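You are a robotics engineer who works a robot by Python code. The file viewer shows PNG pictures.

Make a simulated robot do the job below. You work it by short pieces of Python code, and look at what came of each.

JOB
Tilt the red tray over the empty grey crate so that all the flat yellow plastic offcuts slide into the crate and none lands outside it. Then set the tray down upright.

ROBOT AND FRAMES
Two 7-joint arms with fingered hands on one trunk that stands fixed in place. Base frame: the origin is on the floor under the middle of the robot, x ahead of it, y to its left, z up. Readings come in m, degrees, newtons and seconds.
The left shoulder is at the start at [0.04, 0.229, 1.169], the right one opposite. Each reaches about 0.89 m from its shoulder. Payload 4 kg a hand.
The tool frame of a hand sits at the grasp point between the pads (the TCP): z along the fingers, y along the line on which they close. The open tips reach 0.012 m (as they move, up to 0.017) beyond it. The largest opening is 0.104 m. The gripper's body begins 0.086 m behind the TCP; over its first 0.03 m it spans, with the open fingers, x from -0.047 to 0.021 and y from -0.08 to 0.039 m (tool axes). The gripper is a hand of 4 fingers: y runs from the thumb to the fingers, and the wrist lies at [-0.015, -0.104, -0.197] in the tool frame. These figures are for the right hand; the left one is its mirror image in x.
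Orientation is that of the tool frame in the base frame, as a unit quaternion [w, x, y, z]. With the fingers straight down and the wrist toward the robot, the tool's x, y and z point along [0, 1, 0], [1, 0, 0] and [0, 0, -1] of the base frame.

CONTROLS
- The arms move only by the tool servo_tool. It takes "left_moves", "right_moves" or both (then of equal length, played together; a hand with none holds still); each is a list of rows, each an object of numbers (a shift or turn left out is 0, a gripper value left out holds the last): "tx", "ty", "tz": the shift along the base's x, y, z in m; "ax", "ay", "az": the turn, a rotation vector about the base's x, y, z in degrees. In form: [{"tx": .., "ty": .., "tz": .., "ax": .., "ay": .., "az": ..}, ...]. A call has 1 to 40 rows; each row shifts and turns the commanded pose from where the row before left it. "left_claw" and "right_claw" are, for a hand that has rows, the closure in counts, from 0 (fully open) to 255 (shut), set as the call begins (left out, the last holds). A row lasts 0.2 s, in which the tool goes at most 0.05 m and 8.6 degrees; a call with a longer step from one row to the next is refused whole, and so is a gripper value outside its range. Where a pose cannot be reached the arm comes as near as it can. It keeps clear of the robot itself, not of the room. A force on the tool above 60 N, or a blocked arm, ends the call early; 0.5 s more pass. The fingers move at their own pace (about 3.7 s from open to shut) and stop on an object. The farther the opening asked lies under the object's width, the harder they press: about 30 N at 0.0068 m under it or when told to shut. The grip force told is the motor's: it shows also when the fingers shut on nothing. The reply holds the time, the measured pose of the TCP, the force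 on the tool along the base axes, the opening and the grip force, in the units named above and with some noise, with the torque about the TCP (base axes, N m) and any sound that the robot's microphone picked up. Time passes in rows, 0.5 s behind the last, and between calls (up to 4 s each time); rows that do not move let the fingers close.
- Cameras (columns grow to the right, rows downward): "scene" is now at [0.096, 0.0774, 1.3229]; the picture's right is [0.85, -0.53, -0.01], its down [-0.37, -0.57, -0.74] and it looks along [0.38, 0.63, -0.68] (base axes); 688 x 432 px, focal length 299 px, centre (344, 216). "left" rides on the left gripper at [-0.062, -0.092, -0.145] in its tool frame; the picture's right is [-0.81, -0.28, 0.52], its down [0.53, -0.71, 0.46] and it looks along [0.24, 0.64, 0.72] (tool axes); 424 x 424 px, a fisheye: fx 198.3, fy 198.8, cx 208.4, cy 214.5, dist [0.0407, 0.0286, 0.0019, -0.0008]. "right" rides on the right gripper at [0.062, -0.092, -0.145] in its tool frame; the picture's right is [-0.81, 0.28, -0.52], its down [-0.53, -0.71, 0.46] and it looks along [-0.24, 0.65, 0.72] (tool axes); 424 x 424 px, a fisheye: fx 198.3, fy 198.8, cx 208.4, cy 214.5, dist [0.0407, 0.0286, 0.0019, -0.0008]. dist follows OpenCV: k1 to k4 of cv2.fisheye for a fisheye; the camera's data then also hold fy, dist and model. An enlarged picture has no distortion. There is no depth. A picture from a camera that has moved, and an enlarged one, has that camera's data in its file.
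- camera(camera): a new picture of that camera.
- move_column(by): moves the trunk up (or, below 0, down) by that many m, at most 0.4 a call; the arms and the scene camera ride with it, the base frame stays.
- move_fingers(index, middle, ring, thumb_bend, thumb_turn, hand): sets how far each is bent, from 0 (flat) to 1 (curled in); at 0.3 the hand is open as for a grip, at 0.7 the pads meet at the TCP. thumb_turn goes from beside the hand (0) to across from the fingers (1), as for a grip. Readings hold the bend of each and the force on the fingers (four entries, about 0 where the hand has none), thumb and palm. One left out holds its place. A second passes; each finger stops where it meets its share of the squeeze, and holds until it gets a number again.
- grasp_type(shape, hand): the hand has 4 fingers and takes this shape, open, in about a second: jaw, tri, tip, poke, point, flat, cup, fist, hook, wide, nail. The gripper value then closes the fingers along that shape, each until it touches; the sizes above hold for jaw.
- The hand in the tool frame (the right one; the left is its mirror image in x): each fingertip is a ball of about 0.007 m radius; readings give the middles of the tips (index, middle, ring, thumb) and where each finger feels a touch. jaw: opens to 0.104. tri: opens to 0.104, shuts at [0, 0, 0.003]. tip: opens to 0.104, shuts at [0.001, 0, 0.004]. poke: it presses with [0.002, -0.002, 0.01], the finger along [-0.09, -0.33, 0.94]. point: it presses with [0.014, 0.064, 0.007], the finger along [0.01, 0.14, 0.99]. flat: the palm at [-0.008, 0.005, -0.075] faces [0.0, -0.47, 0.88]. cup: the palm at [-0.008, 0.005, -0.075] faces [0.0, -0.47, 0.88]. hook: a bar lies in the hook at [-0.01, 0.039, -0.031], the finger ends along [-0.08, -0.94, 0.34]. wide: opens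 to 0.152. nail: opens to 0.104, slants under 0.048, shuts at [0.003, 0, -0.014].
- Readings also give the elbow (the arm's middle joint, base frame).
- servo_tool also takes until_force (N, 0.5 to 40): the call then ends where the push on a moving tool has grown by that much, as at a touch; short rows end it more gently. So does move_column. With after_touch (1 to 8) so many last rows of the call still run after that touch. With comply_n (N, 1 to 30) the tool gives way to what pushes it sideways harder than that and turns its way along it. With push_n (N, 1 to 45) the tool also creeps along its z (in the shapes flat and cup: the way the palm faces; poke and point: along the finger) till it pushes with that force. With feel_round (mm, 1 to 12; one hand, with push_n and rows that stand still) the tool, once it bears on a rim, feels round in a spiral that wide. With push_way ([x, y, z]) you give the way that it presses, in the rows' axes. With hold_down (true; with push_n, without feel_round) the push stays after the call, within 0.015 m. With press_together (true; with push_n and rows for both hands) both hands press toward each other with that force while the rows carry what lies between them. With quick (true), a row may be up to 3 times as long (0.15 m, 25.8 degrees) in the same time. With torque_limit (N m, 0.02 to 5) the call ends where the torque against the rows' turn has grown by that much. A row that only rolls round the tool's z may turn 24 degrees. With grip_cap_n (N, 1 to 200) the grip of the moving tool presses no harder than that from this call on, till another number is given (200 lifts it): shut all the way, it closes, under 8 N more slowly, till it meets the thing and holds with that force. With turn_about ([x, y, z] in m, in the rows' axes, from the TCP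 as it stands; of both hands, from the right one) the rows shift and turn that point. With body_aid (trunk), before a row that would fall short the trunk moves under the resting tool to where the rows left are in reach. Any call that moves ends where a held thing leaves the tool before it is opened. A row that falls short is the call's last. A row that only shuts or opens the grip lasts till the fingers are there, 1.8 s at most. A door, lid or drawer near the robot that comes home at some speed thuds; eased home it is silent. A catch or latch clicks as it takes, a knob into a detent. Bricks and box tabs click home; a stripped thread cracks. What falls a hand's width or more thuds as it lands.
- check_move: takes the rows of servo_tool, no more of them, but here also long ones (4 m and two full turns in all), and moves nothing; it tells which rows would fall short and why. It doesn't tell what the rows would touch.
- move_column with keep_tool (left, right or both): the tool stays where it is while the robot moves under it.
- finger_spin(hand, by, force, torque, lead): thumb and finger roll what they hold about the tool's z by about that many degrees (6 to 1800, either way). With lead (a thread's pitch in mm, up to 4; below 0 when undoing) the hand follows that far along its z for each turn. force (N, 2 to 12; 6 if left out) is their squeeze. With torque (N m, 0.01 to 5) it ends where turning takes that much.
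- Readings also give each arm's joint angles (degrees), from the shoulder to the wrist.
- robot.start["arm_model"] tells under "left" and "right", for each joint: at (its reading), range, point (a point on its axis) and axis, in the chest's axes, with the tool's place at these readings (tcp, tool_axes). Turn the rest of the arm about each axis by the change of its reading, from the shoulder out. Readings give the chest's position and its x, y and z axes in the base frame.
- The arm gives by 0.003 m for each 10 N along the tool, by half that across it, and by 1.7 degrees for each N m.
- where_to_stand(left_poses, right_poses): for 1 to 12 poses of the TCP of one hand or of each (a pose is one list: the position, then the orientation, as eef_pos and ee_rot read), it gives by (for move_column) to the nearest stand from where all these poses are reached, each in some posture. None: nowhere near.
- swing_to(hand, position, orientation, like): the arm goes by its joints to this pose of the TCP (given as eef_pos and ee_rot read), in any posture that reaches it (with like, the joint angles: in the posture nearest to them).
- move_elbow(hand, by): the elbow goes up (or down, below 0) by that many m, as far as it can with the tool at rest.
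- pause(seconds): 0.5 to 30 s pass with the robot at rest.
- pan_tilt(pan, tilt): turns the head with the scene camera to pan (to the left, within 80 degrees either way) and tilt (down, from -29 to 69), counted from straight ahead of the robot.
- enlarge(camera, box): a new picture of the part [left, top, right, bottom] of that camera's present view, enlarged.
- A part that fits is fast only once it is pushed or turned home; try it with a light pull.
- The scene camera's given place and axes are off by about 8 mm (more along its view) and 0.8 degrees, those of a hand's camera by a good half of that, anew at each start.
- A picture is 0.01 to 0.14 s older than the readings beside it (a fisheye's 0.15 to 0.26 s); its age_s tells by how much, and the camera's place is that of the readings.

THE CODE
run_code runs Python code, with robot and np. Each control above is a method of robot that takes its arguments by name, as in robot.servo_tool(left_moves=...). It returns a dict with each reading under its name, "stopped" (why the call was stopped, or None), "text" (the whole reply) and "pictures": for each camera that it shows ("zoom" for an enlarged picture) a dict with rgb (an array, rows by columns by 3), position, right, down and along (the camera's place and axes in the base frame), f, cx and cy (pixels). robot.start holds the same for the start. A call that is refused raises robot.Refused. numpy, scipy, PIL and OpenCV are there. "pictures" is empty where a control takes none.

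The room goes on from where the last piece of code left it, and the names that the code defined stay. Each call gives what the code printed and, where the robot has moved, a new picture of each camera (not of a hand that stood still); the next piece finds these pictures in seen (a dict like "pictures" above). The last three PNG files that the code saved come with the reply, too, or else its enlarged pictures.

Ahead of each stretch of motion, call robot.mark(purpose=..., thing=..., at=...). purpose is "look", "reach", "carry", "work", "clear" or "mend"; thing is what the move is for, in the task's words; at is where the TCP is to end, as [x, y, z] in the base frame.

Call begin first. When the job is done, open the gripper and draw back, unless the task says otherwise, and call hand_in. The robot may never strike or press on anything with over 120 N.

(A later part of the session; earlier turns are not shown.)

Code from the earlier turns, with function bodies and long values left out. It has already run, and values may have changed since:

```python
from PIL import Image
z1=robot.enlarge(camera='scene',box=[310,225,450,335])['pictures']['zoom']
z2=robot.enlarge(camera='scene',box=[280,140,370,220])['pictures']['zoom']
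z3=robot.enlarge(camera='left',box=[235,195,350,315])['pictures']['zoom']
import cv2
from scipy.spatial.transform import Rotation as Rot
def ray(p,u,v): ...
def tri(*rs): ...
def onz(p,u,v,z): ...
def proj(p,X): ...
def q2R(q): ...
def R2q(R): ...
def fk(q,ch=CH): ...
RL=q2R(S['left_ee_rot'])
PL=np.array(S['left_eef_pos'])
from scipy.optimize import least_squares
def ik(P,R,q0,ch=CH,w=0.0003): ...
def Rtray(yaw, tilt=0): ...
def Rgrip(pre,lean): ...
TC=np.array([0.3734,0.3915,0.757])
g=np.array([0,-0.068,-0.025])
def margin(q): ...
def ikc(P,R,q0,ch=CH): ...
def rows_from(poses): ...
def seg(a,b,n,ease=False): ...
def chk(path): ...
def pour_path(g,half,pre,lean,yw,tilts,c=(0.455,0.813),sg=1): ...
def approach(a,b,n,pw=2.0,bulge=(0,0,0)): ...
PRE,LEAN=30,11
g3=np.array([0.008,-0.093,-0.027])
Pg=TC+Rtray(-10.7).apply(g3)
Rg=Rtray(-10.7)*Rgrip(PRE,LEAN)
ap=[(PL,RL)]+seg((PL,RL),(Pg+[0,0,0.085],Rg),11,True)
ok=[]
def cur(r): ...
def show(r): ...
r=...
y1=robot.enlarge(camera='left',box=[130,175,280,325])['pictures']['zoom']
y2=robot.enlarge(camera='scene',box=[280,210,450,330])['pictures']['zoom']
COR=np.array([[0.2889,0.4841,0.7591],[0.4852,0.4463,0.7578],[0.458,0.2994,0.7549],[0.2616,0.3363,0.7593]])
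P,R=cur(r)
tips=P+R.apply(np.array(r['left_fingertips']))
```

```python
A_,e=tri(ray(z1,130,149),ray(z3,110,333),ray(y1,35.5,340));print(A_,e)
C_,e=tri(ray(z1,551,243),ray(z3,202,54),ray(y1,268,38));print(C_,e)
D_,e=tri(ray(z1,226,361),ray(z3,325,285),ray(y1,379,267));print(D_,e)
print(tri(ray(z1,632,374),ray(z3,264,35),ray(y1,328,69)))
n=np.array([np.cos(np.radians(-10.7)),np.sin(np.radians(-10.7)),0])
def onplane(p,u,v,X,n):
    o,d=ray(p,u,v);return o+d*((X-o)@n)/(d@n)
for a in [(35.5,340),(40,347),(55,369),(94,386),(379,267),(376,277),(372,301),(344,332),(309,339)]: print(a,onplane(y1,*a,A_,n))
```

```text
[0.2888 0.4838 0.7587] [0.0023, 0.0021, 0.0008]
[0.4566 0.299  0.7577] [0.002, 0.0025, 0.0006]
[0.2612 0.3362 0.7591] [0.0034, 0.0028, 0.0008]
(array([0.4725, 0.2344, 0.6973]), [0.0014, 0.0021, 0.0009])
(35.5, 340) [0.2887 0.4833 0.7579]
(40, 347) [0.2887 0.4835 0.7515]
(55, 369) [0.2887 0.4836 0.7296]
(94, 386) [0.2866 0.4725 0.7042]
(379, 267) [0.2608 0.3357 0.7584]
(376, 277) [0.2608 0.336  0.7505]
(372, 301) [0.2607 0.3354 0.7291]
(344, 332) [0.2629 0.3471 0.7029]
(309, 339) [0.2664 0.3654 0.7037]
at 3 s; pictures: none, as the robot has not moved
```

```python
TC=np.array([0.3730,0.3914,0.758])
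g3=np.array([0.008,-0.0915,-0.0155])
Pg=TC+Rtray(-10.7).apply(g3);print(Pg)
robot.mark(purpose='reach',thing='red tray',at=[float(v) for v in Pg])
a=cur(r)
r=robot.servo_tool(left_moves=rows_from([a]+seg(a,(Pg,Rg),6,True)),left_claw=145)
show(r)
if r['stopped'] is None and np.linalg.norm(r['left_contact_force'])<4:
    r=robot.servo_tool(left_moves=[{}]*3,left_claw=255)
    show(r)
y1=robot.enlarge(camera='left',box=[100,130,330,360])['pictures']['zoom']
y2=robot.enlarge(camera='scene',box=[280,220,450,340])['pictures']['zoom']
```

```text
[0.2816 0.4005 0.7425]
stopped: None
time: 5.1
left_eef_pos: [0.2822, 0.4023, 0.7403]
left_ee_rot: [0.237, 0.723, 0.634, -0.138]
left_contact_force: [-0.1, -0.1, -0.8]
left_wrist_torque: [0.0, 0.02, 0.01]
left_grip_width: 0.0452
left_grip_force: 0.0
left_shape: jaw
left_bend: [0.53, 0.53, 0.52, 0.52, 1.0]
left_finger forces: [0.1, 0.0, 0.1, 0.1, 0.0, 0.1]
left_fingertips: [[-0.0057, 0.0306, 0.0036], [0.0115, 0.0298, 0.0035], [0.0265, 0.0302, 0.0005], [-0.0007, -0.0302, 0.0029]]
left_joint angles: [-37.2, 22.7, 39.3, 110.8, 89.2, -64.7, -33.2]
left_elbow: [-0.132, 0.3793, 0.9081]
left joints allow a turn about the tool's z of: [160.0, -110.0]
trunk travel left (down, up): [-0.375, 0.132]
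chest position: [0.017, 0.0001, 1.1687]
chest axes: [[0.9999, 0.0, -0.0133], [0.0, 1.0, 0.0], [0.0133, 0.0, 0.9999]]
head pan, tilt: [57.9, 42.2]
stopped: None
time: 7.8
left_eef_pos: [0.2817, 0.4019, 0.7405]
left_ee_rot: [0.237, 0.723, 0.634, -0.137]
left_contact_force: [-0.1, 0.3, -0.9]
left_mean force: [0.14, 0.05, 0.05]
left_wrist_torque: [-0.05, -0.08, -0.06]
left_grip_width: 0.0
left_grip_force: 30.3
left_shape: jaw
left_bend: [0.7, 0.7, 0.7, 0.7, 1.0]
left_finger forces: [16.5, 11.2, 2.1, 0.1, 29.6, 0.1]
left_fingertips: [[-0.0062, 0.0055, 0.0041], [0.0144, 0.0062, 0.0022], [0.0279, 0.008, -0.0008], [0.0015, -0.0063, 0.0026]]
left_touch: [[-0.0064, 0.0012, 0.0026], [0.0133, 0.0019, 0.0029], [0.0261, 0.0045, -0.0026], [0.0009, -0.0015, 0.0013]]
left_joint angles: [-37.3, 22.7, 39.3, 110.9, 89.2, -64.7, -33.4]
left_elbow: [-0.132, 0.3793, 0.9081]
left joints allow a turn about the tool's z of: [160.0, -110.0]
trunk travel left (down, up): [-0.375, 0.132]
chest position: [0.0169, 0.0001, 1.1687]
chest axes: [[0.9999, 0.0, -0.0132], [0.0, 1.0, 0.0], [0.0132, 0.0, 0.9999]]
head pan, tilt: [57.9, 42.2]
at 8 s; pictures: scene, left, 030_zoom.png, 031_zoom.png
```

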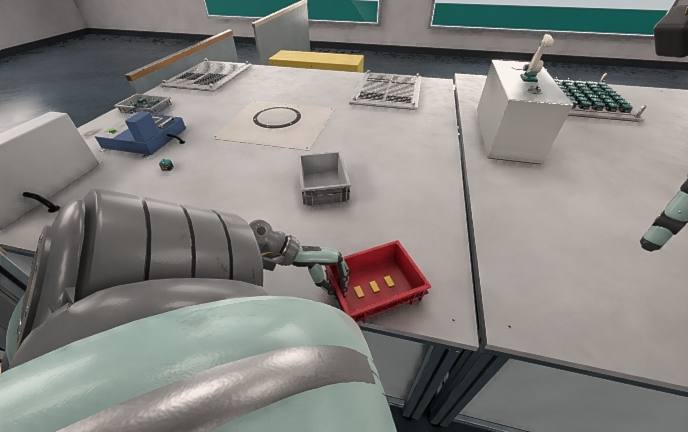

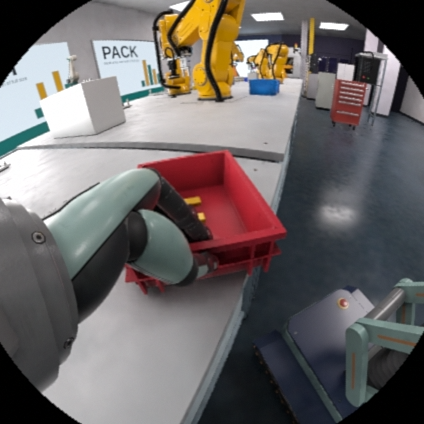

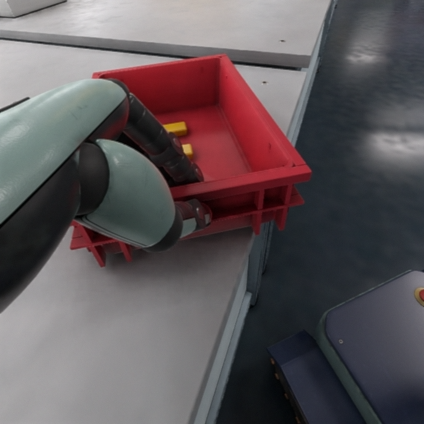

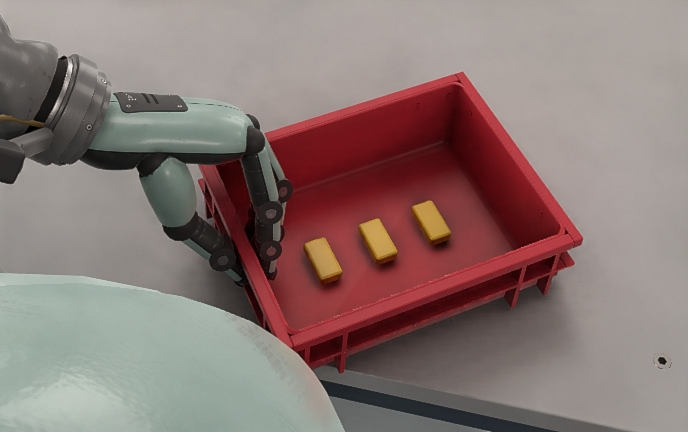

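```python
GR=cur(r)
a=cur(r);b=(a[0]+[0.005,0.01,0.05],a[1])
robot.mark(purpose='carry',thing='red tray',at=[float(v) for v in b[0]])
r=robot.servo_tool(left_moves=rows_from([a]+seg(a,b,5,True)))
show(r)
y1=robot.enlarge(camera='left',box=[110,135,310,335])['pictures']['zoom']
y2=robot.enlarge(camera='scene',box=[280,205,450,325])['pictures']['zoom']
Image.fromarray(y1['rgb']).resize((848,848),Image.LANCZOS).save('a.png')
Image.fromarray(y2['rgb']).save('b.png')
```

```text
stopped: None
time: 9.2
left_eef_pos: [0.2881, 0.4123, 0.79]
left_ee_rot: [0.237, 0.723, 0.634, -0.139]
left_contact_force: [0.0, -0.8, -1.4]
left_wrist_torque: [0.03, 0.11, -0.02]
left_grip_width: 0.0
left_grip_force: 29.8
left_shape: jaw
left_bend: [0.69, 0.71, 0.71, 0.7, 1.0]
left_finger forces: [21.1, 8.7, 0.6, 0.0, 29.8, 0.0]
left_fingertips: [[-0.0055, 0.0071, 0.0043], [0.0125, 0.0046, 0.0024], [0.028, 0.0056, -0.002], [-0.0013, -0.0046, 0.0022]]
left_touch: [[-0.0053, 0.0029, 0.0025], [0.0126, 0.0014, 0.0023], [0.0258, -0.0002, -0.0029], [0.0002, -0.0013, 0.0033]]
left_joint angles: [-38.5, 26.0, 43.9, 115.8, 91.1, -67.2, -26.3]
left_elbow: [-0.1303, 0.3979, 0.9188]
left joints allow a turn about the tool's z of: [170.0, -160.0]
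trunk travel left (down, up): [-0.375, 0.132]
chest position: [0.0171, 0.0002, 1.1687]
chest axes: [[0.9999, 0.0, -0.0134], [0.0, 1.0, -0.0001], [0.0134, 0.0001, 0.9999]]
head pan, tilt: [57.9, 42.2]
at 9 s; pictures: scene, left, a.png, b.png
```

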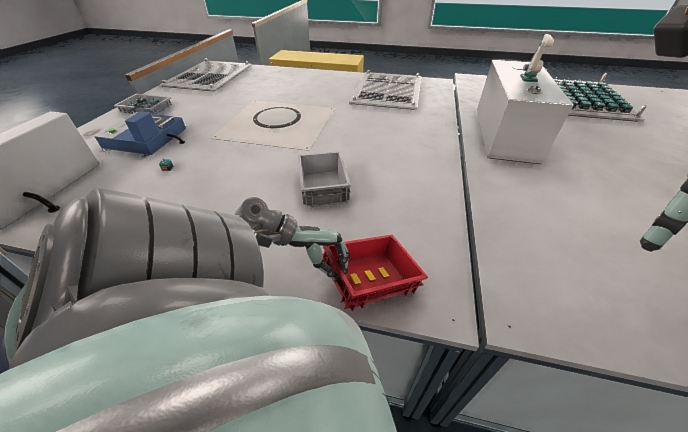

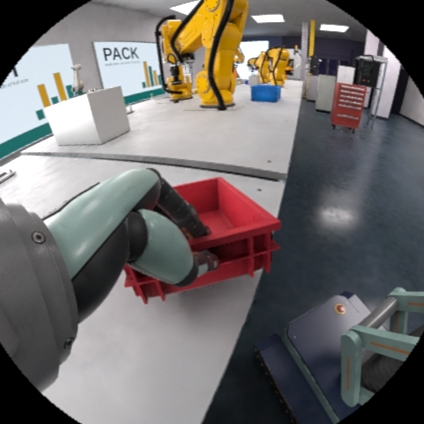

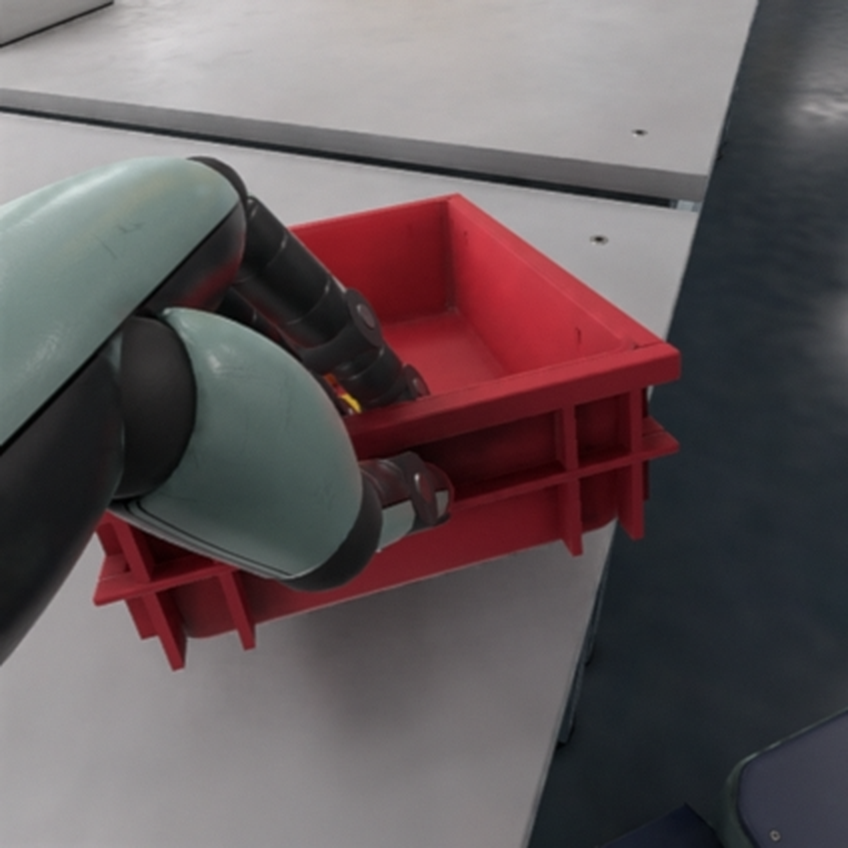

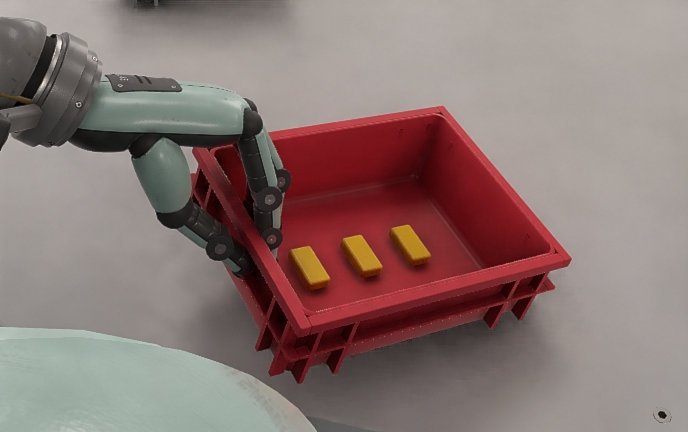

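```python
M={'A':(-.075,-.1,0),'B':(-.075,.1,0),'C':(.075,.1,0),'D':(.075,-.1,0),'Ar':(-.075,-.1,-.029),'Dr':(.075,-.1,-.029),'Cr':(.075,.1,-.029),'Br':(-.075,.1,-.029),
'v1':(-.064,-.1,-.0545),'v2':(-.045,-.1,-.0545),'v3':(.045,-.1,-.0545),'v4':(.064,-.1,-.0545)}
def fit(obs,r):
    P,R=cur(r);Rt0=R*Rgrip(PRE,LEAN).inv();c0=P-Rt0.apply(g3)
    def f(x):
        Rt=Rot.from_rotvec(x[3:])*Rt0
        return np.concatenate([proj(p,c0+x[:3]+Rt.apply(M[k]))[0]-np.array(uv) for p,k,uv in obs])
    s=least_squares(f,np.zeros(6));Rt=Rot.from_rotvec(s.x[3:])*Rt0;c=c0+s.x[:3]
    print('res',s.fun.round(1));print('centre',c,'rot in hand (tray axes)',(Rt0.inv()*Rt).as_rotvec(degrees=True),'tcp in tray',Rt.inv().apply(P-c))
    print(Rt.as_matrix())
    return c,Rt
h=lambda u,v:(u/2,v/2)
c,Rt=fit([(y1,'C',h(459,194)),(y1,'D',h(680,350)),(y1,'Dr',h(679,447)),(y1,'Ar',h(94,602)),(y1,'v1',h(178,669)),(y1,'v2',h(249,648)),(y1,'v3',h(577,555)),(y1,'v4',h(638,539)),
(y2,'A',(192,150)),(y2,'B',(444,106)),(y2,'C',(571,259)),(y2,'D',(298,329))],r)
for k in 'ABCD': print(k,c+Rt.apply(np.array(M[k])*[0.9,0.92,1]+[0,0,-0.058]))
```

```text
res [ 1.  -3.3 -1.7  0.7 -1.3  0.5  0.5  1.1 -2.  -1.8 -0.3 -1.9 -0.7 -1.8  0.8 -2.9 -1.7  0.2 -3.1  2.8 -1.1  1.  -1.4  4.1]
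centre [0.3794 0.4086 0.7827] rot in hand (tray axes) [-14.8126  -1.448    4.0128] tcp in tray [ 0.0064 -0.0899 -0.0163]
[[-0.1097  0.9606  0.2555]
 [-0.9938 -0.1105 -0.011 ]
 [ 0.0177 -0.2551  0.9668]]
A [0.2836 0.4865 0.7489]
B [0.4603 0.4661 0.7019]
C [0.4455 0.332  0.7043]
D [0.2688 0.3523 0.7512]
at 9 s; pictures: none, as the robot has not moved
```

```python
r=robot.pause(seconds=1.0);show(r)
y1b=robot.enlarge(camera='left',box=[110,135,310,335])['pictures']['zoom']
y3=robot.enlarge(camera='scene',box=[305,230,385,295])['pictures']['zoom']
Image.fromarray(y1b['rgb']).resize((848,848),Image.LANCZOS).save('a.png')
Image.fromarray(y3['rgb']).save('b.png')
```

```text
stopped: None
time: 10.2
left_eef_pos: [0.2896, 0.4119, 0.7903]
left_ee_rot: [0.237, 0.723, 0.634, -0.139]
left_contact_force: [0.1, 0.0, -1.4]
left_mean force: [0.07, -0.19, -1.62]
left_wrist_torque: [0.0, 0.12, -0.02]
left_grip_width: 0.0
left_grip_force: 30.1
left_shape: jaw
left_bend: [0.69, 0.71, 0.71, 0.7, 1.0]
left_finger forces: [21.2, 8.5, 0.6, 0.0, 29.9, 0.1]
left_fingertips: [[-0.0055, 0.0071, 0.0043], [0.0125, 0.0046, 0.0024], [0.0275, 0.0056, -0.0015], [0.0004, -0.0047, 0.0018]]
left_touch: [[-0.0065, 0.0039, 0.0029], [0.0112, -0.0004, 0.0024], [0.0261, 0.0, -0.0038], [0.0006, -0.0013, 0.0027]]
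left_joint angles: [-38.4, 26.1, 43.9, 115.6, 91.1, -67.2, -26.3]
left_elbow: [-0.1296, 0.3968, 0.9191]
trunk travel left (down, up): [-0.375, 0.132]
chest position: [0.0171, 0.0002, 1.1687]
chest axes: [[0.9999, 0.0, -0.0133], [0.0, 1.0, -0.0001], [0.0133, 0.0001, 0.9999]]
head pan, tilt: [57.9, 42.2]
at 10 s; pictures: scene, a.png, b.png
```

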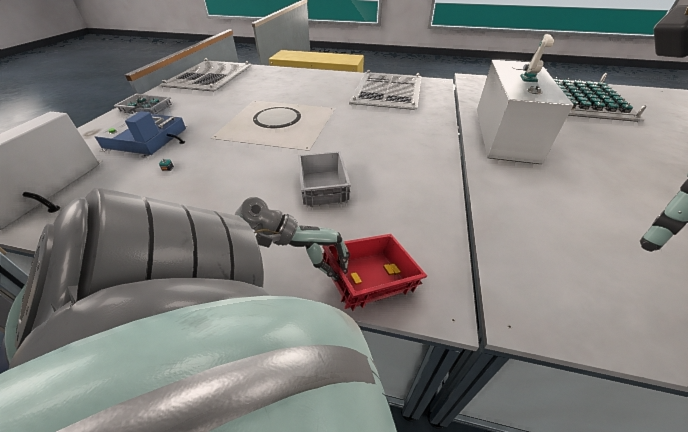

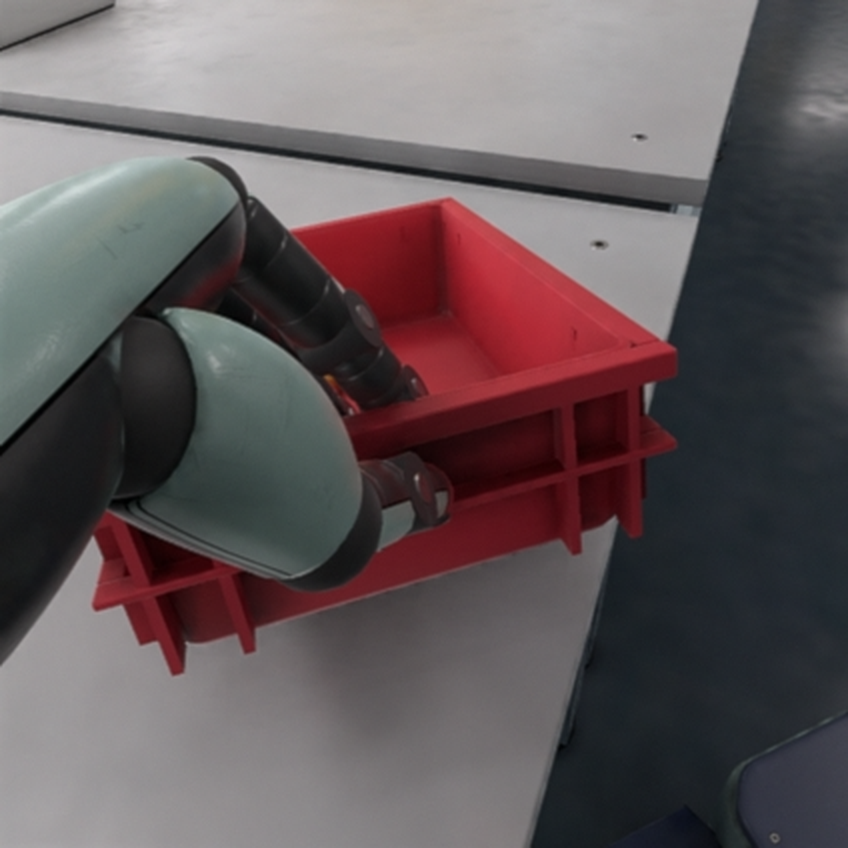

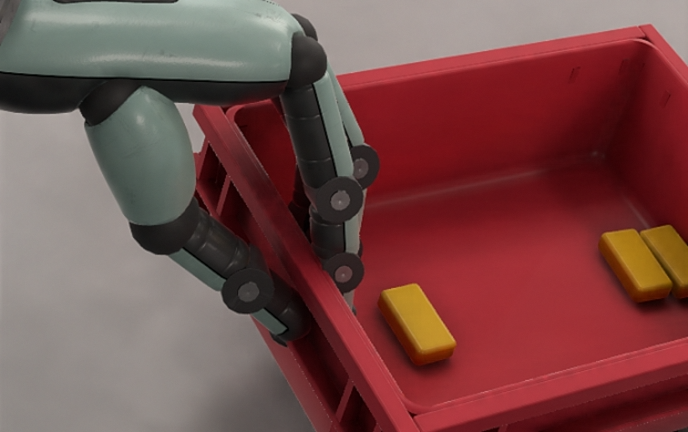

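```python
c,Rt=fit([(y1b,'C',h(451,198)),(y1b,'D',h(677,347)),(y1b,'Dr',h(677,444)),(y1b,'Ar',h(93,608)),(y1b,'v1',h(178,674)),(y1b,'v2',h(249,652)),(y1b,'v3',h(576,554)),(y1b,'v4',h(636,537))],r)
def inhand(c,Rt,r):
    P,R=cur(r);return Rt.inv().apply(P-c),Rt.inv()*R
gP,gR=inhand(c,Rt,r)
CR=np.array([0.464,0.806,0.785]);CY=67.3
def trayR(yaw,pitch,tilt): return Rot.from_euler('z',yaw-90,degrees=True)*Rot.from_euler('x',-pitch,degrees=True)*Rot.from_euler('y',tilt,degrees=True)
def ypt(Rt):
    e=Rt.as_euler('ZXY',degrees=True);return np.array([e[0]+90,-e[1],e[2]])
print(ypt(Rt))
BOX=np.array([[x,y,z] for x in(-.075,.075) for y in(-.1,.1) for z in(0,-.06)])
LIP=np.array([0.07,0.05,0])
def pour_pose(yaw,pitch,tilt,clear,off=(-0.01,0)):
    Rt=trayR(yaw,pitch,tilt);t=CR+Rtray(CY).apply([off[0],off[1],0])
    c=t-Rt.apply(LIP);c[2]=CR[2]+clear-Rt.apply(BOX)[:,2].min()
    return (c+Rt.apply(gP),Rt*gR)
def tray_of(p): 
    Rt=p[1]*gR.inv();return p[0]-Rt.apply(gP),Rt
a=cur(r);b=pour_pose(62,17,55,0.04)
def carry(a,b,ss):
    rv=(b[1]*a[1].inv()).as_rotvec();out=[]
    e0=ypt(tray_of(a)[1]);e1=ypt(tray_of(b)[1])
    for s in ss:
        p=a[0]+(b[0]-a[0])*np.array([s,s,1-(1-s)**2])
        e=e0+(e1-e0)*np.array([s,s,s**1.5])
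        out.append((p,trayR(*e)*gR))
    return out
full=[a]+carry(a,b,np.linspace(0,1,13)[1:])+[pour_pose(62,17,t,0.02) for t in (70,85,100,115,130,140)]
for p in full:
    cc,RR_=tray_of(p);print(p[0],ypt(RR_).round(0),(cc+RR_.apply(BOX))[:,2].min().round(3),'cam',p[0]+p[1].apply([-.062,-.092,-.145]))
t=chk(full);print(t)
if 'every row' in t:
    u=np.linspace(0,1,10)[1:];ss=0.4*(0.5*u+0.5*(3*u*u-2*u**3))
    robot.mark(purpose='carry',thing='red tray',at=[float(v) for v in b[0]])
    r=robot.servo_tool(left_moves=rows_from([a]+carry(a,b,ss)));show(r)
    y1=robot.enlarge(camera='left',box=[110,135,310,335])['pictures']['zoom']
    y2=robot.enlarge(camera='scene',box=[230,140,430,290])['pictures']['zoom']
    Image.fromarray(y1['rgb']).resize((848,848),Image.LANCZOS).save('a.png')
    Image.fromarray(y2['rgb']).save('b.png')
```

```text
res [ 0.2  0.3 -0.6  1.3 -0.7  1.3  0.6  1.  -2.2 -0.3  0.4 -0.7  0.6 -1.   2.  -1.9]
centre [0.3792 0.4112 0.7806] rot in hand (tray axes) [-16.1367  -0.5733   5.7204] tcp in tray [ 0.0066 -0.0885 -0.0154]
[[-0.0824  0.9577  0.2757]
 [-0.9966 -0.0785 -0.025 ]
 [-0.0023 -0.2768  0.9609]]
[-4.686  16.0704  0.1387]
[0.2896 0.4119 0.7903] [-5. 16.  0.] 0.695 cam [0.175  0.4421 0.9292]
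[0.2951 0.4382 0.8171] [ 1. 16.  1.] 0.72 cam [0.1784 0.4548 0.9566]
[0.3005 0.4644 0.8416] [ 6. 16.  4.] 0.742 cam [0.1837 0.4655 0.9819]
[0.306  0.4907 0.8637] [12. 16.  7.] 0.76 cam [0.1912 0.475  1.0048]
[0.3115 0.5169 0.8836] [18. 16. 11.] 0.776 cam [0.201  0.4839 1.0251]
[0.317  0.5432 0.9011] [23. 16. 15.] 0.789 cam [0.2133 0.4928 1.0426]
[0.3224 0.5694 0.9162] [29. 17. 20.] 0.8 cam [0.2281 0.5019 1.0571]
[0.3279 0.5957 0.929 ] [34. 17. 25.] 0.809 cam [0.2453 0.5118 1.0686]
[0.3334 0.622  0.9395] [40. 17. 30.] 0.816 cam [0.2649 0.5228 1.0767]
[0.3389 0.6482 0.9477] [45. 17. 36.] 0.82 cam [0.2866 0.5355 1.0814]
[0.3443 0.6745 0.9535] [51. 17. 42.] 0.823 cam [0.31   0.55   1.0826]
[0.3498 0.7007 0.957 ] [56. 17. 48.] 0.825 cam [0.3348 0.5668 1.0802]
[0.3553 0.727  0.9582] [62. 17. 55.] 0.825 cam [0.3605 0.586  1.0741]
[0.3681 0.7239 0.9362] [62. 17. 70.] 0.805 cam [0.3856 0.5695 1.0321]
[0.3827 0.7186 0.929 ] [62. 17. 85.] 0.805 cam [0.4065 0.5527 1.0014]
[0.3979 0.7116 0.9271] [ 62.  17. 100.] 0.805 cam [0.4218 0.5368 0.9741]
[0.4127 0.7034 0.9256] [ 62.  17. 115.] 0.805 cam [0.4306 0.5229 0.947 ]
[0.4262 0.6944 0.9197] [ 62.  17. 130.] 0.805 cam [0.4322 0.5119 0.9169]
[0.4339 0.6883 0.9134] [ 62.  17. 140.] 0.805 cam [0.4292 0.5066 0.8963]
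every row is in reach
stopped: None
time: 12.5
left_eef_pos: [0.313, 0.5374, 0.8983]
left_ee_rot: [0.164, 0.604, 0.779, -0.031]
left_contact_force: [-0.2, -0.1, -1.0]
left_wrist_torque: [-0.08, 0.13, 0.03]
left_grip_width: 0.0
left_grip_force: 30.4
left_shape: jaw
left_bend: [0.69, 0.71, 0.71, 0.7, 1.0]
left_finger forces: [20.6, 8.7, 0.8, 0.1, 29.8, 0.0]
left_fingertips: [[-0.0055, 0.0071, 0.0043], [0.0133, 0.0041, 0.0027], [0.0275, 0.0056, -0.0015], [-0.0005, -0.0061, 0.0021]]
left_touch: [[-0.0067, 0.0035, 0.003], [0.0121, 0.0004, 0.0025], [0.0261, -0.0002, -0.0048], [-0.0006, -0.0006, 0.0035]]
left_joint angles: [-40.2, 35.8, 60.9, 121.8, 75.5, -66.9, 1.6]
left_elbow: [-0.119, 0.4491, 0.9612]
left joints allow a turn about the tool's z of: [180.0, -150.0]
trunk travel left (down, up): [-0.375, 0.132]
chest position: [0.0171, 0.0003, 1.1687]
chest axes: [[0.9999, 0.0, -0.0134], [0.0, 1.0, -0.0002], [0.0134, 0.0002, 0.9999]]
head pan, tilt: [57.9, 42.2]
at 12 s; pictures: scene, left, a.png, b.png
```

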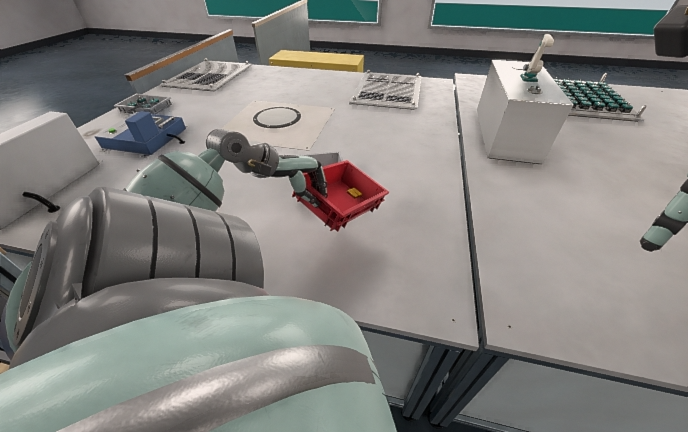

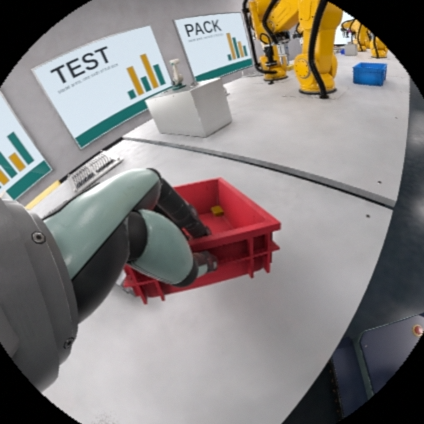

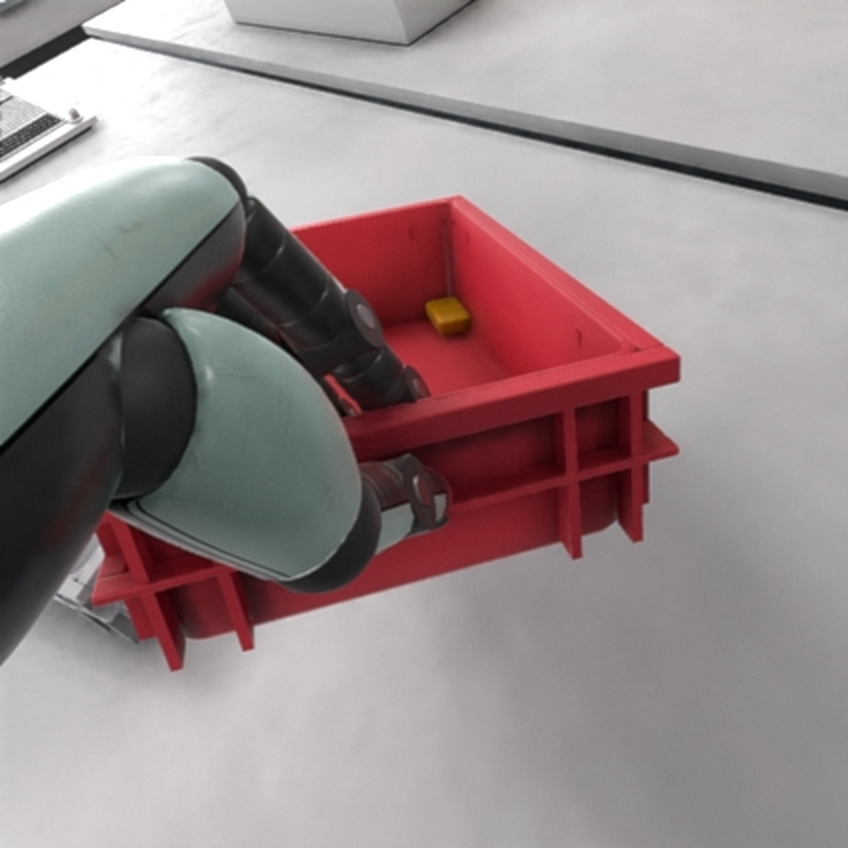

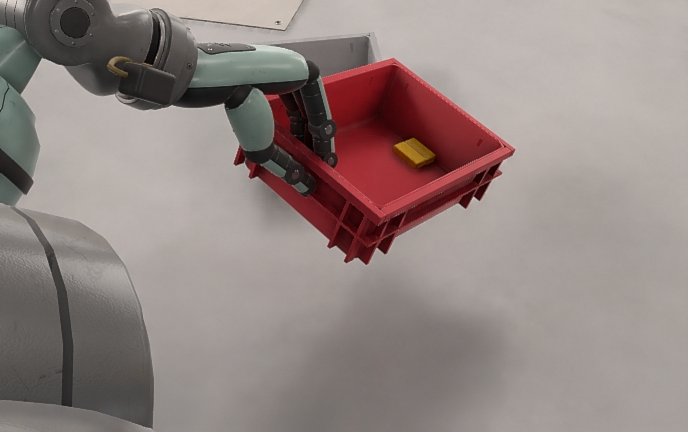

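```python
c,Rt=fit([(y1,'C',h(461,196)),(y1,'D',h(680,356)),(y1,'Dr',h(679,451)),(y1,'Ar',h(92,603)),(y1,'v1',h(176,670)),(y1,'v2',h(247,650)),(y1,'v3',h(576,558)),(y1,'v4',h(637,541))],r)
gP,gR=inhand(c,Rt,r)
G=np.array([[x,y,z] for x in np.linspace(-.075,.075,11) for y in np.linspace(-.1,.1,15) for z in np.linspace(-.06,0,5)])
def gap(p):
    cc,R_=tray_of(p);X=Rtray(CY).inv().apply(cc+R_.apply(G)-CR)
    d=np.stack([np.maximum(abs(X[:,0])-.075,0),np.maximum(abs(X[:,1])-.1,0),np.maximum(X[:,2],0)],1)
    return np.linalg.norm(d,axis=1).min()
def ease(n):
    u=np.linspace(0,1,n+1)[1:];return 0.5*u+0.5*(3*u*u-2*u**3)
a=cur(r);b=pour_pose(62,17,60,0.035)
path=[a]+carry(a,b,ease(15))
gs=[round(gap(p),3) for p in path];print(gs)
rows=rows_from(path);print(max(np.linalg.norm([w['ax'],w['ay'],w['az']]) for w in rows))
t=chk(path);print(t)
if 'every row' in t and min(gs)>0.025:
    robot.mark(purpose='carry',thing='red tray',at=[float(v) for v in b[0]])
    r=robot.servo_tool(left_moves=rows);show(r)
    y1=robot.enlarge(camera='left',box=[110,135,310,335])['pictures']['zoom']
    y2=robot.enlarge(camera='scene',box=[250,110,410,230])['pictures']['zoom']
    Image.fromarray(y1['rgb']).resize((848,848),Image.LANCZOS).save('a.png')
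    Image.fromarray(y2['rgb']).save('b.png')
```

```text
res [-0.1  0.2 -0.4  0.2 -0.6  1.2  0.9  1.2 -2.  -0.5  0.3 -1.   0.3 -0.5  1.8 -0.9]
centre [0.3977 0.5699 0.8903] rot in hand (tray axes) [-15.7531  -0.2746   4.1853] tcp in tray [ 0.0054 -0.0893 -0.0169]
[[ 0.2735  0.9004  0.3384]
 [-0.9338  0.333  -0.1312]
 [-0.2308 -0.2801  0.9318]]
[np.float64(0.044), np.float64(0.045), np.float64(0.047), np.float64(0.048), np.float64(0.047), np.float64(0.043), np.float64(0.034), np.float64(0.03), np.float64(0.032), np.float64(0.033), np.float64(0.034), np.float64(0.035), np.float64(0.035), np.float64(0.035), np.float64(0.035), np.float64(0.035)]
4.753220235695505
every row is in reach
stopped: None
time: 16.7
left_eef_pos: [0.3577, 0.7282, 0.9532]
left_ee_rot: [-0.208, 0.407, 0.886, 0.075]
left_contact_force: [0.2, 1.0, -0.4]
left_wrist_torque: [-0.16, 0.09, -0.03]
left_grip_width: 0.0
left_grip_force: 29.9
left_shape: jaw
left_bend: [0.7, 0.7, 0.7, 0.7, 1.0]
left_finger forces: [18.2, 9.9, 3.1, 0.1, 30.7, 0.1]
left_fingertips: [[-0.0058, 0.0052, 0.0047], [0.0128, 0.0049, 0.0037], [0.0274, 0.0075, -0.0013], [0.0008, -0.006, 0.002]]
left_touch: [[-0.0061, 0.0018, 0.0023], [0.0134, 0.0013, 0.0021], [0.0271, 0.0029, -0.0035], [0.0014, -0.0021, 0.0034]]
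left_joint angles: [-37.8, 72.6, 47.9, 100.4, 38.8, -84.0, 28.0]
left_elbow: [0.0022, 0.5654, 1.0897]
left joints allow a turn about the tool's z of: [110.0, -120.0]
trunk travel left (down, up): [-0.375, 0.132]
chest position: [0.0172, 0.0003, 1.1687]
chest axes: [[0.9999, 0.0, -0.0134], [0.0, 1.0, -0.0002], [0.0134, 0.0002, 0.9999]]
head pan, tilt: [57.9, 42.2]
at 17 s; pictures: scene, left, a.png, b.png
```

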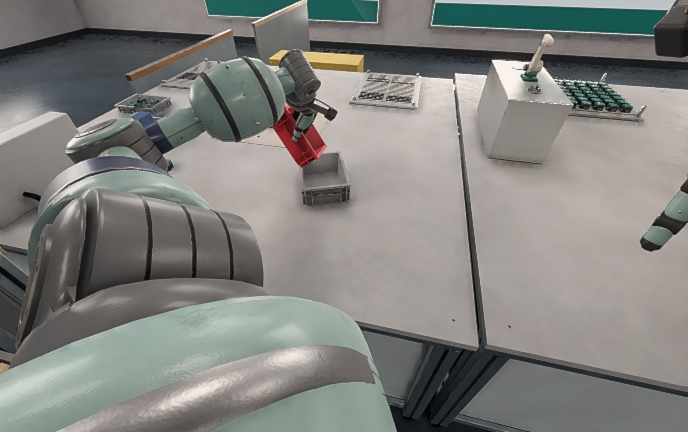

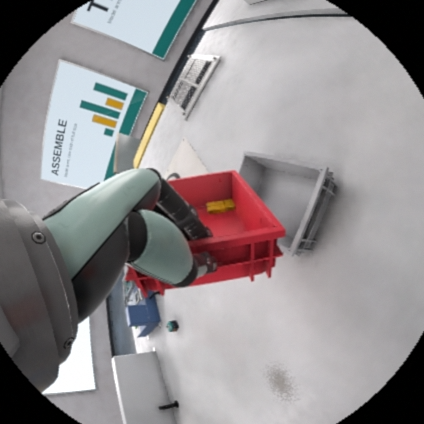

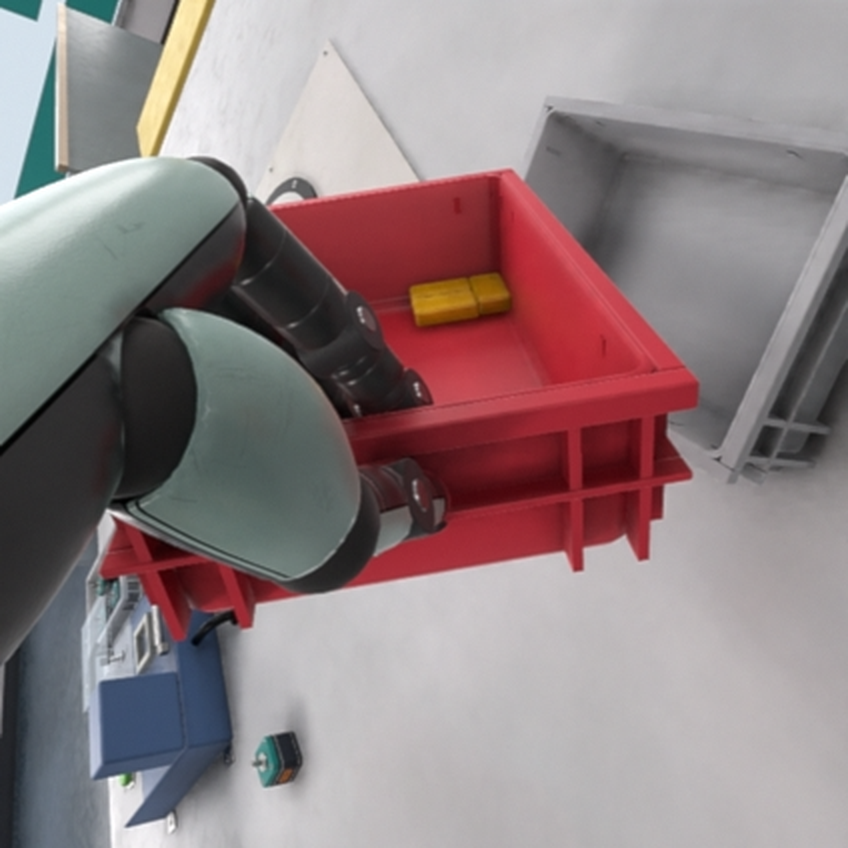

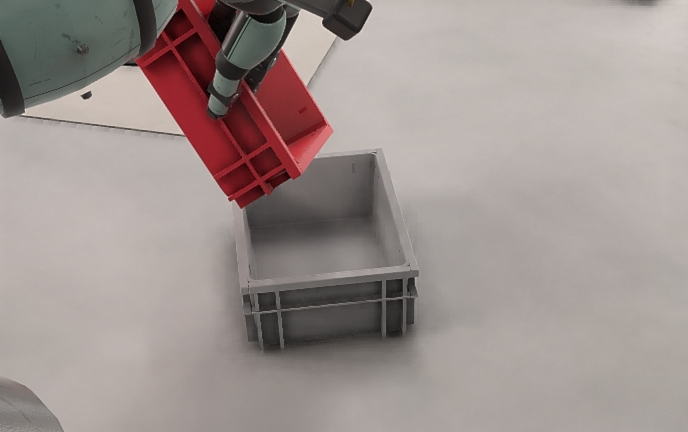

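```python
c,Rt=fit([(y1,'C',h(512,169)),(y1,'D',h(698,381)),(y1,'Dr',h(692,476)),(y1,'Ar',h(100,576)),(y1,'v1',h(180,641)),(y1,'v2',h(247,628)),(y1,'v3',h(577,571)),(y1,'v4',h(644,560))],r)
print(ypt(Rt));gP,gR=inhand(c,Rt,r)
print('corner C',c+Rt.apply(M['C']),tri(ray(y1,*h(512,169)),ray(y2,333,129)),proj(y2,c+Rt.apply([M['C'],M['D']])))
y4=robot.enlarge(camera='left',box=[215,135,345,265])['pictures']['zoom']
CC=CR+Rtray(CY).apply([M[k] for k in 'ABCD'])
im=np.array(Image.fromarray(y4['rgb']).resize((848,848),Image.LANCZOS))
for u,v in proj(y4,CC)*2: cv2.circle(im,(int(u),int(v)),4,(0,255,0),1);print(u,v)
Image.fromarray(im).save('a.png')
```

```text
res [ 0.1  0.2 -0.5  0.3 -0.4  0.9  1.1  1.1 -2.  -0.8 -0.1 -0.4  0.4 -0.5  1.4 -1. ]
centre [0.4173 0.7916 0.9319] rot in hand (tray axes) [-11.9699  -1.5624  -3.2046] tcp in tray [ 0.0032 -0.0881 -0.0161]
[[ 0.2671  0.541   0.7975]
 [-0.5644  0.7586 -0.3256]
 [-0.7811 -0.3632  0.5079]]
[54.5056 21.2938 56.965 ]
corner C [0.4915 0.8251 0.837 ] (array([0.4724, 0.7849, 0.8729]), [0.0007, 0.0007]) [[330.4467 140.0783]
 [298.0932 183.5922]]
415.82930150091727 749.3716763388975
19.61435910228967 504.4222565573948
146.489144895453 151.62685161281286
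667.7671130025799 207.03464662770284
at 17 s; pictures: a.png
```

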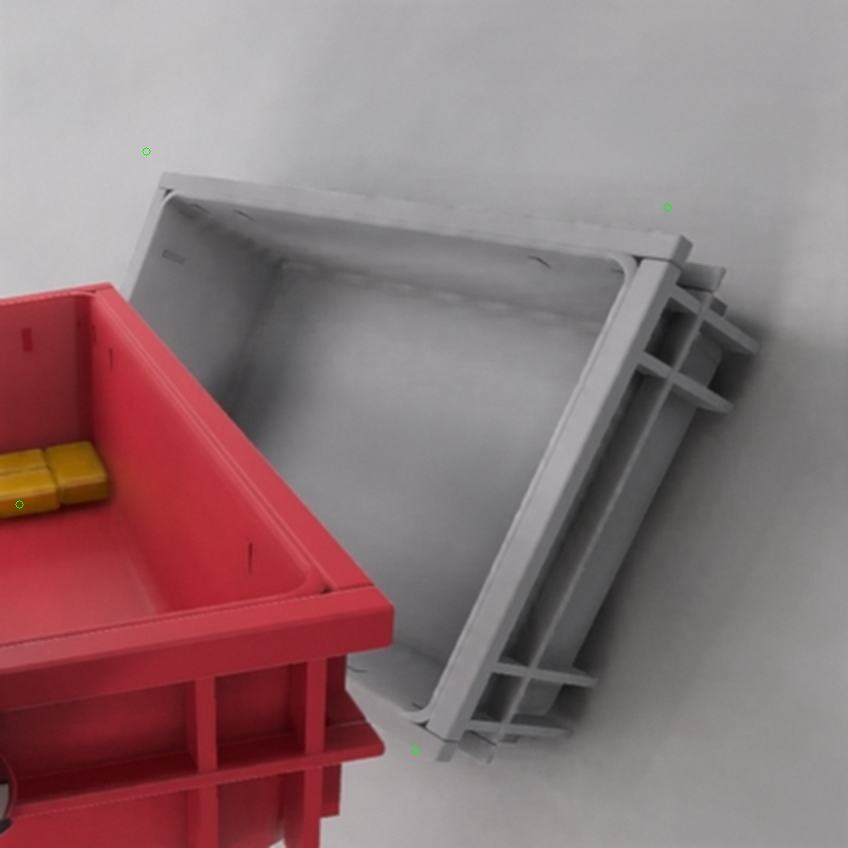

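```python
ob={'C':(h(164,172),(428,60)),'D':(h(682,234),(483,243)),'A':(h(437,758),(216,269))}
for k,(a_,b_) in ob.items(): print(k,tri(ray(y4,*a_),ray(z2,*b_)))
def f(x): return np.concatenate([proj(y4,x[:3]+Rtray(x[3]).apply(M[k]))[0]-np.array(v[0]) for k,v in ob.items()])
s=least_squares(f,np.r_[CR,CY]);print(s.x,s.fun)
n=Rtray(s.x[3]).apply([0,1,0])
for a_ in [h(757,352),h(730,412),h(595,686)]: print(onplane(y4,*a_,s.x[:3]-0.1*n,n))
```

```text
C (array([0.5525, 0.8434, 0.7995]), [0.0026, 0.0026])
D (array([0.4888, 0.6811, 0.7849]), [0.002, 0.002])
A (array([0.3544, 0.7351, 0.7886]), [0.0008, 0.0008])
[ 0.4614  0.8077  0.772  67.5542] [ 0.3793 -0.1975 -0.3853 -0.164   0.1646  0.3196]
[0.4801 0.6918 0.7041]
[0.4634 0.6987 0.7026]
[0.3797 0.7332 0.703 ]
at 17 s; pictures: none, as the robot has not moved
```

```python
CR=np.array([0.4614,0.8077,0.773]);CY=67.5
LIP=np.array([0.06,0.08,0])
def state_of(p):
    cc,R_=tray_of(p);o=Rtray(CY).inv().apply(cc+R_.apply(LIP)-CR)
    e=ypt(R_)
    return np.r_[e,(cc+R_.apply(BOX))[:,2].min()-CR[2],o[:2]]
def pp(s): return pour_pose(s[0],s[1],s[2],s[3],s[4:6])
a=cur(r);s0=state_of(a);s1=np.array([58,20,87,0.022,-0.018,0.012]);print(s0)
path=[a]+[pp(s0+(s1-s0)*u) for u in ease(9)]
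gs=[float(round(gap(p),3)) for p in path];print(gs)
t=chk(path+[pp([58,20,x,0.012,-0.015,0.012]) for x in (100,115,130,140)]);print(t)
def look(b1=[110,135,310,335],b2=[250,110,410,230]):
    global y1,y2
    y1=robot.enlarge(camera='left',box=b1)['pictures']['zoom']
    y2=robot.enlarge(camera='scene',box=b2)['pictures']['zoom']
    Image.fromarray(y1['rgb']).resize((848,848),Image.LANCZOS).save('a.png')
    Image.fromarray(y2['rgb']).save('b.png')
if 'every row' in t and min(gs)>0.015:
    robot.mark(purpose='work',thing='red tray',at=[float(v) for v in path[-1][0]])
    r=robot.servo_tool(left_moves=rows_from(path));show(r);look()
```

```text
[54.5056 21.2938 56.965   0.0336  0.01    0.0157]
[0.034, 0.033, 0.032, 0.03, 0.029, 0.027, 0.025, 0.024, 0.023, 0.022]
every row is in reach
stopped: None
time: 19.6
left_eef_pos: [0.3593, 0.7168, 0.9281]
left_ee_rot: [-0.43, 0.435, 0.781, 0.131]
left_contact_force: [0.2, 0.2, -2.0]
left_wrist_torque: [-0.11, 0.08, -0.01]
left_grip_width: 0.0
left_grip_force: 30.4
left_shape: jaw
left_bend: [0.71, 0.7, 0.7, 0.7, 1.0]
left_finger forces: [16.0, 7.6, 5.2, 0.1, 28.3, 0.1]
left_fingertips: [[-0.0064, 0.0037, 0.0039], [0.0106, 0.0062, 0.0032], [0.0281, 0.0085, -0.0013], [0.0013, -0.0068, 0.0023]]
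left_touch: [[-0.0056, -0.0002, 0.0028], [0.0107, 0.0013, 0.0029], [0.0279, 0.0048, -0.0014], [0.001, -0.0031, 0.0049]]
left_joint angles: [-44.7, 88.2, 31.2, 100.8, 32.0, -88.5, 31.8]
left_elbow: [0.061, 0.5762, 1.1519]
left joints allow a turn about the tool's z of: [100.0, -70.0]
trunk travel left (down, up): [-0.375, 0.132]
chest position: [0.0173, 0.0004, 1.1687]
chest axes: [[0.9999, 0.0, -0.0135], [0.0, 1.0, -0.0003], [0.0135, 0.0003, 0.9999]]
head pan, tilt: [57.9, 42.2]
at 20 s; pictures: scene, left, a.png, b.png
```

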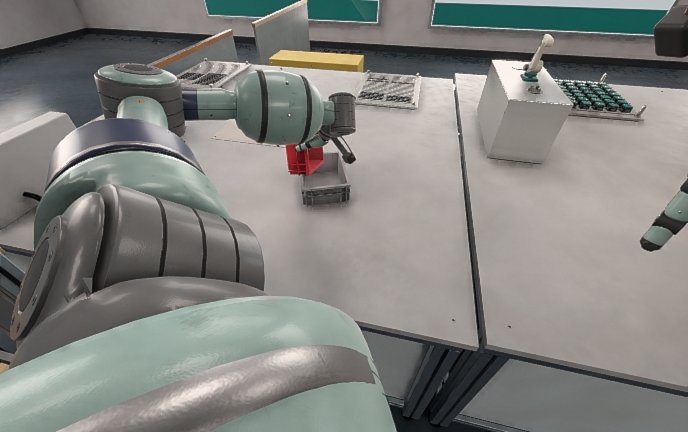

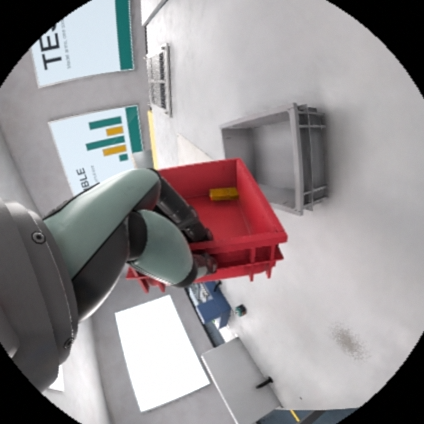

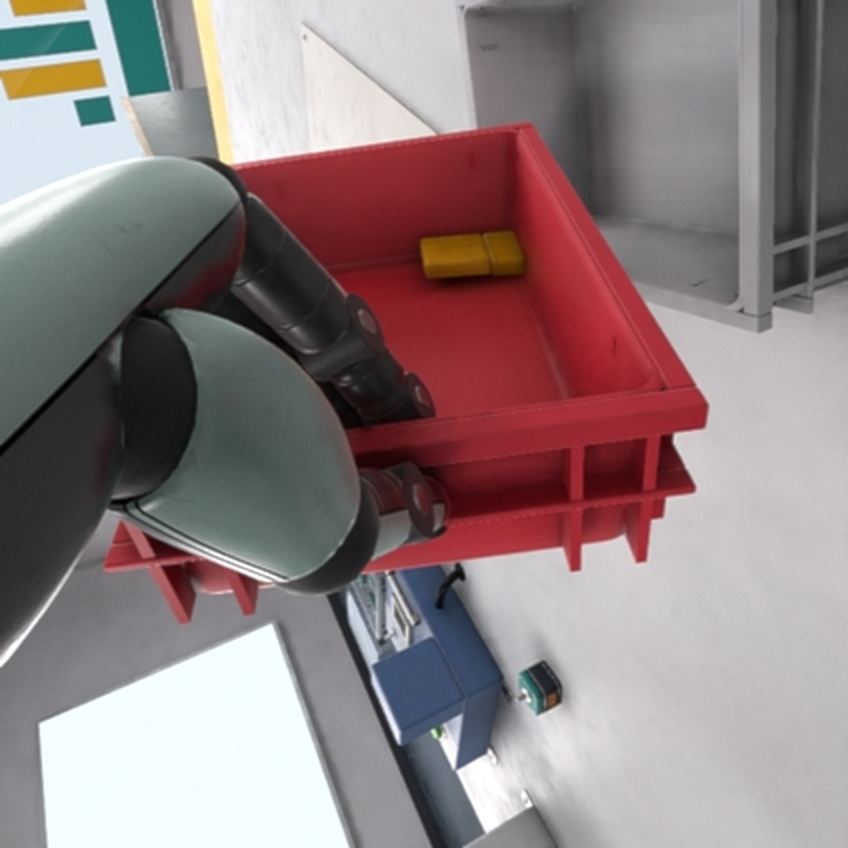

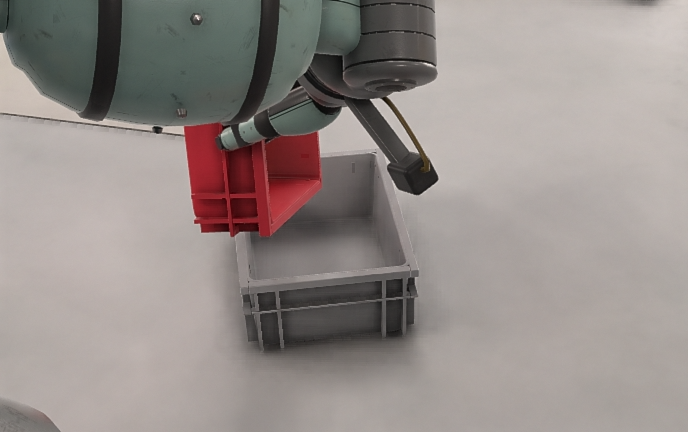

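```python
c,Rt=fit([(y1,'C',h(531,122)),(y1,'D',h(708,402)),(y1,'Dr',h(696,489)),(y1,'Ar',h(104,569)),(y1,'v1',h(186,623)),(y1,'v2',h(251,613)),(y1,'v3',h(576,571)),(y1,'v4',h(642,561))],r)
gP,gR=inhand(c,Rt,r)
a=cur(r);s0=state_of(a);print(s0)
print(proj(y1,CR+Rtray(CY).apply([M[k] for k in 'ABCD']))*2)
s1=np.array([54,21,120,0.008,-0.012,0.012])
path=[a]+[pp(s0+(s1-s0)*np.array([min(1,2*u),u,u,min(1,2*u),min(1,3*u),u])) for u in ease(18)]
print([float(round(gap(p),3)) for p in path])
print(chk(path+[pp([54,21,x,0.008,-0.012,0.012]) for x in (127,134,140)]))
p=path[-1];print(p[0],p[0]+p[1].apply([-.062,-.092,-.145]),p[0]+p[1].apply([.015,-.104,-.197]))
```

```text
res [ 0.2  0.2 -0.2  0.3 -0.5  0.5  1.7  0.7 -2.1 -0.4 -0.6  0.1 -0.2 -0.9  1.7 -0.6]
centre [0.426  0.7704 0.9016] rot in hand (tray axes) [-5.19   -2.1982 -5.7258] tcp in tray [ 0.0057 -0.0875 -0.0182]
[[-0.1637  0.5865  0.7932]
 [-0.3574  0.7142 -0.6018]
 [-0.9195 -0.382   0.0927]]
[50.6083 22.4553 84.2428  0.0158  0.0022 -0.0008]
[[ 768.2257  332.6944]
 [ 494.2005  255.3503]
 [ 462.17     -4.8452]
 [ 771.9069 -127.7358]]
[0.016, 0.015, 0.015, 0.014, 0.013, 0.012, 0.011, 0.01, 0.009, 0.008, 0.008, 0.008, 0.008, 0.008, 0.008, 0.008, 0.008, 0.008, 0.008]
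left hand would fall short: row 20, 21 (row 20: joint 1 at its end (1 is at the shoulder); short by 0.008 m and 7.0 degrees; another posture of the arm reaches the last pose; with body_aid the robot looks for a place from which the rows are in reach)
[0.384  0.7064 0.9128] [0.3835 0.525  0.8926] [0.4211 0.4946 0.9728]
at 20 s; pictures: scene
```

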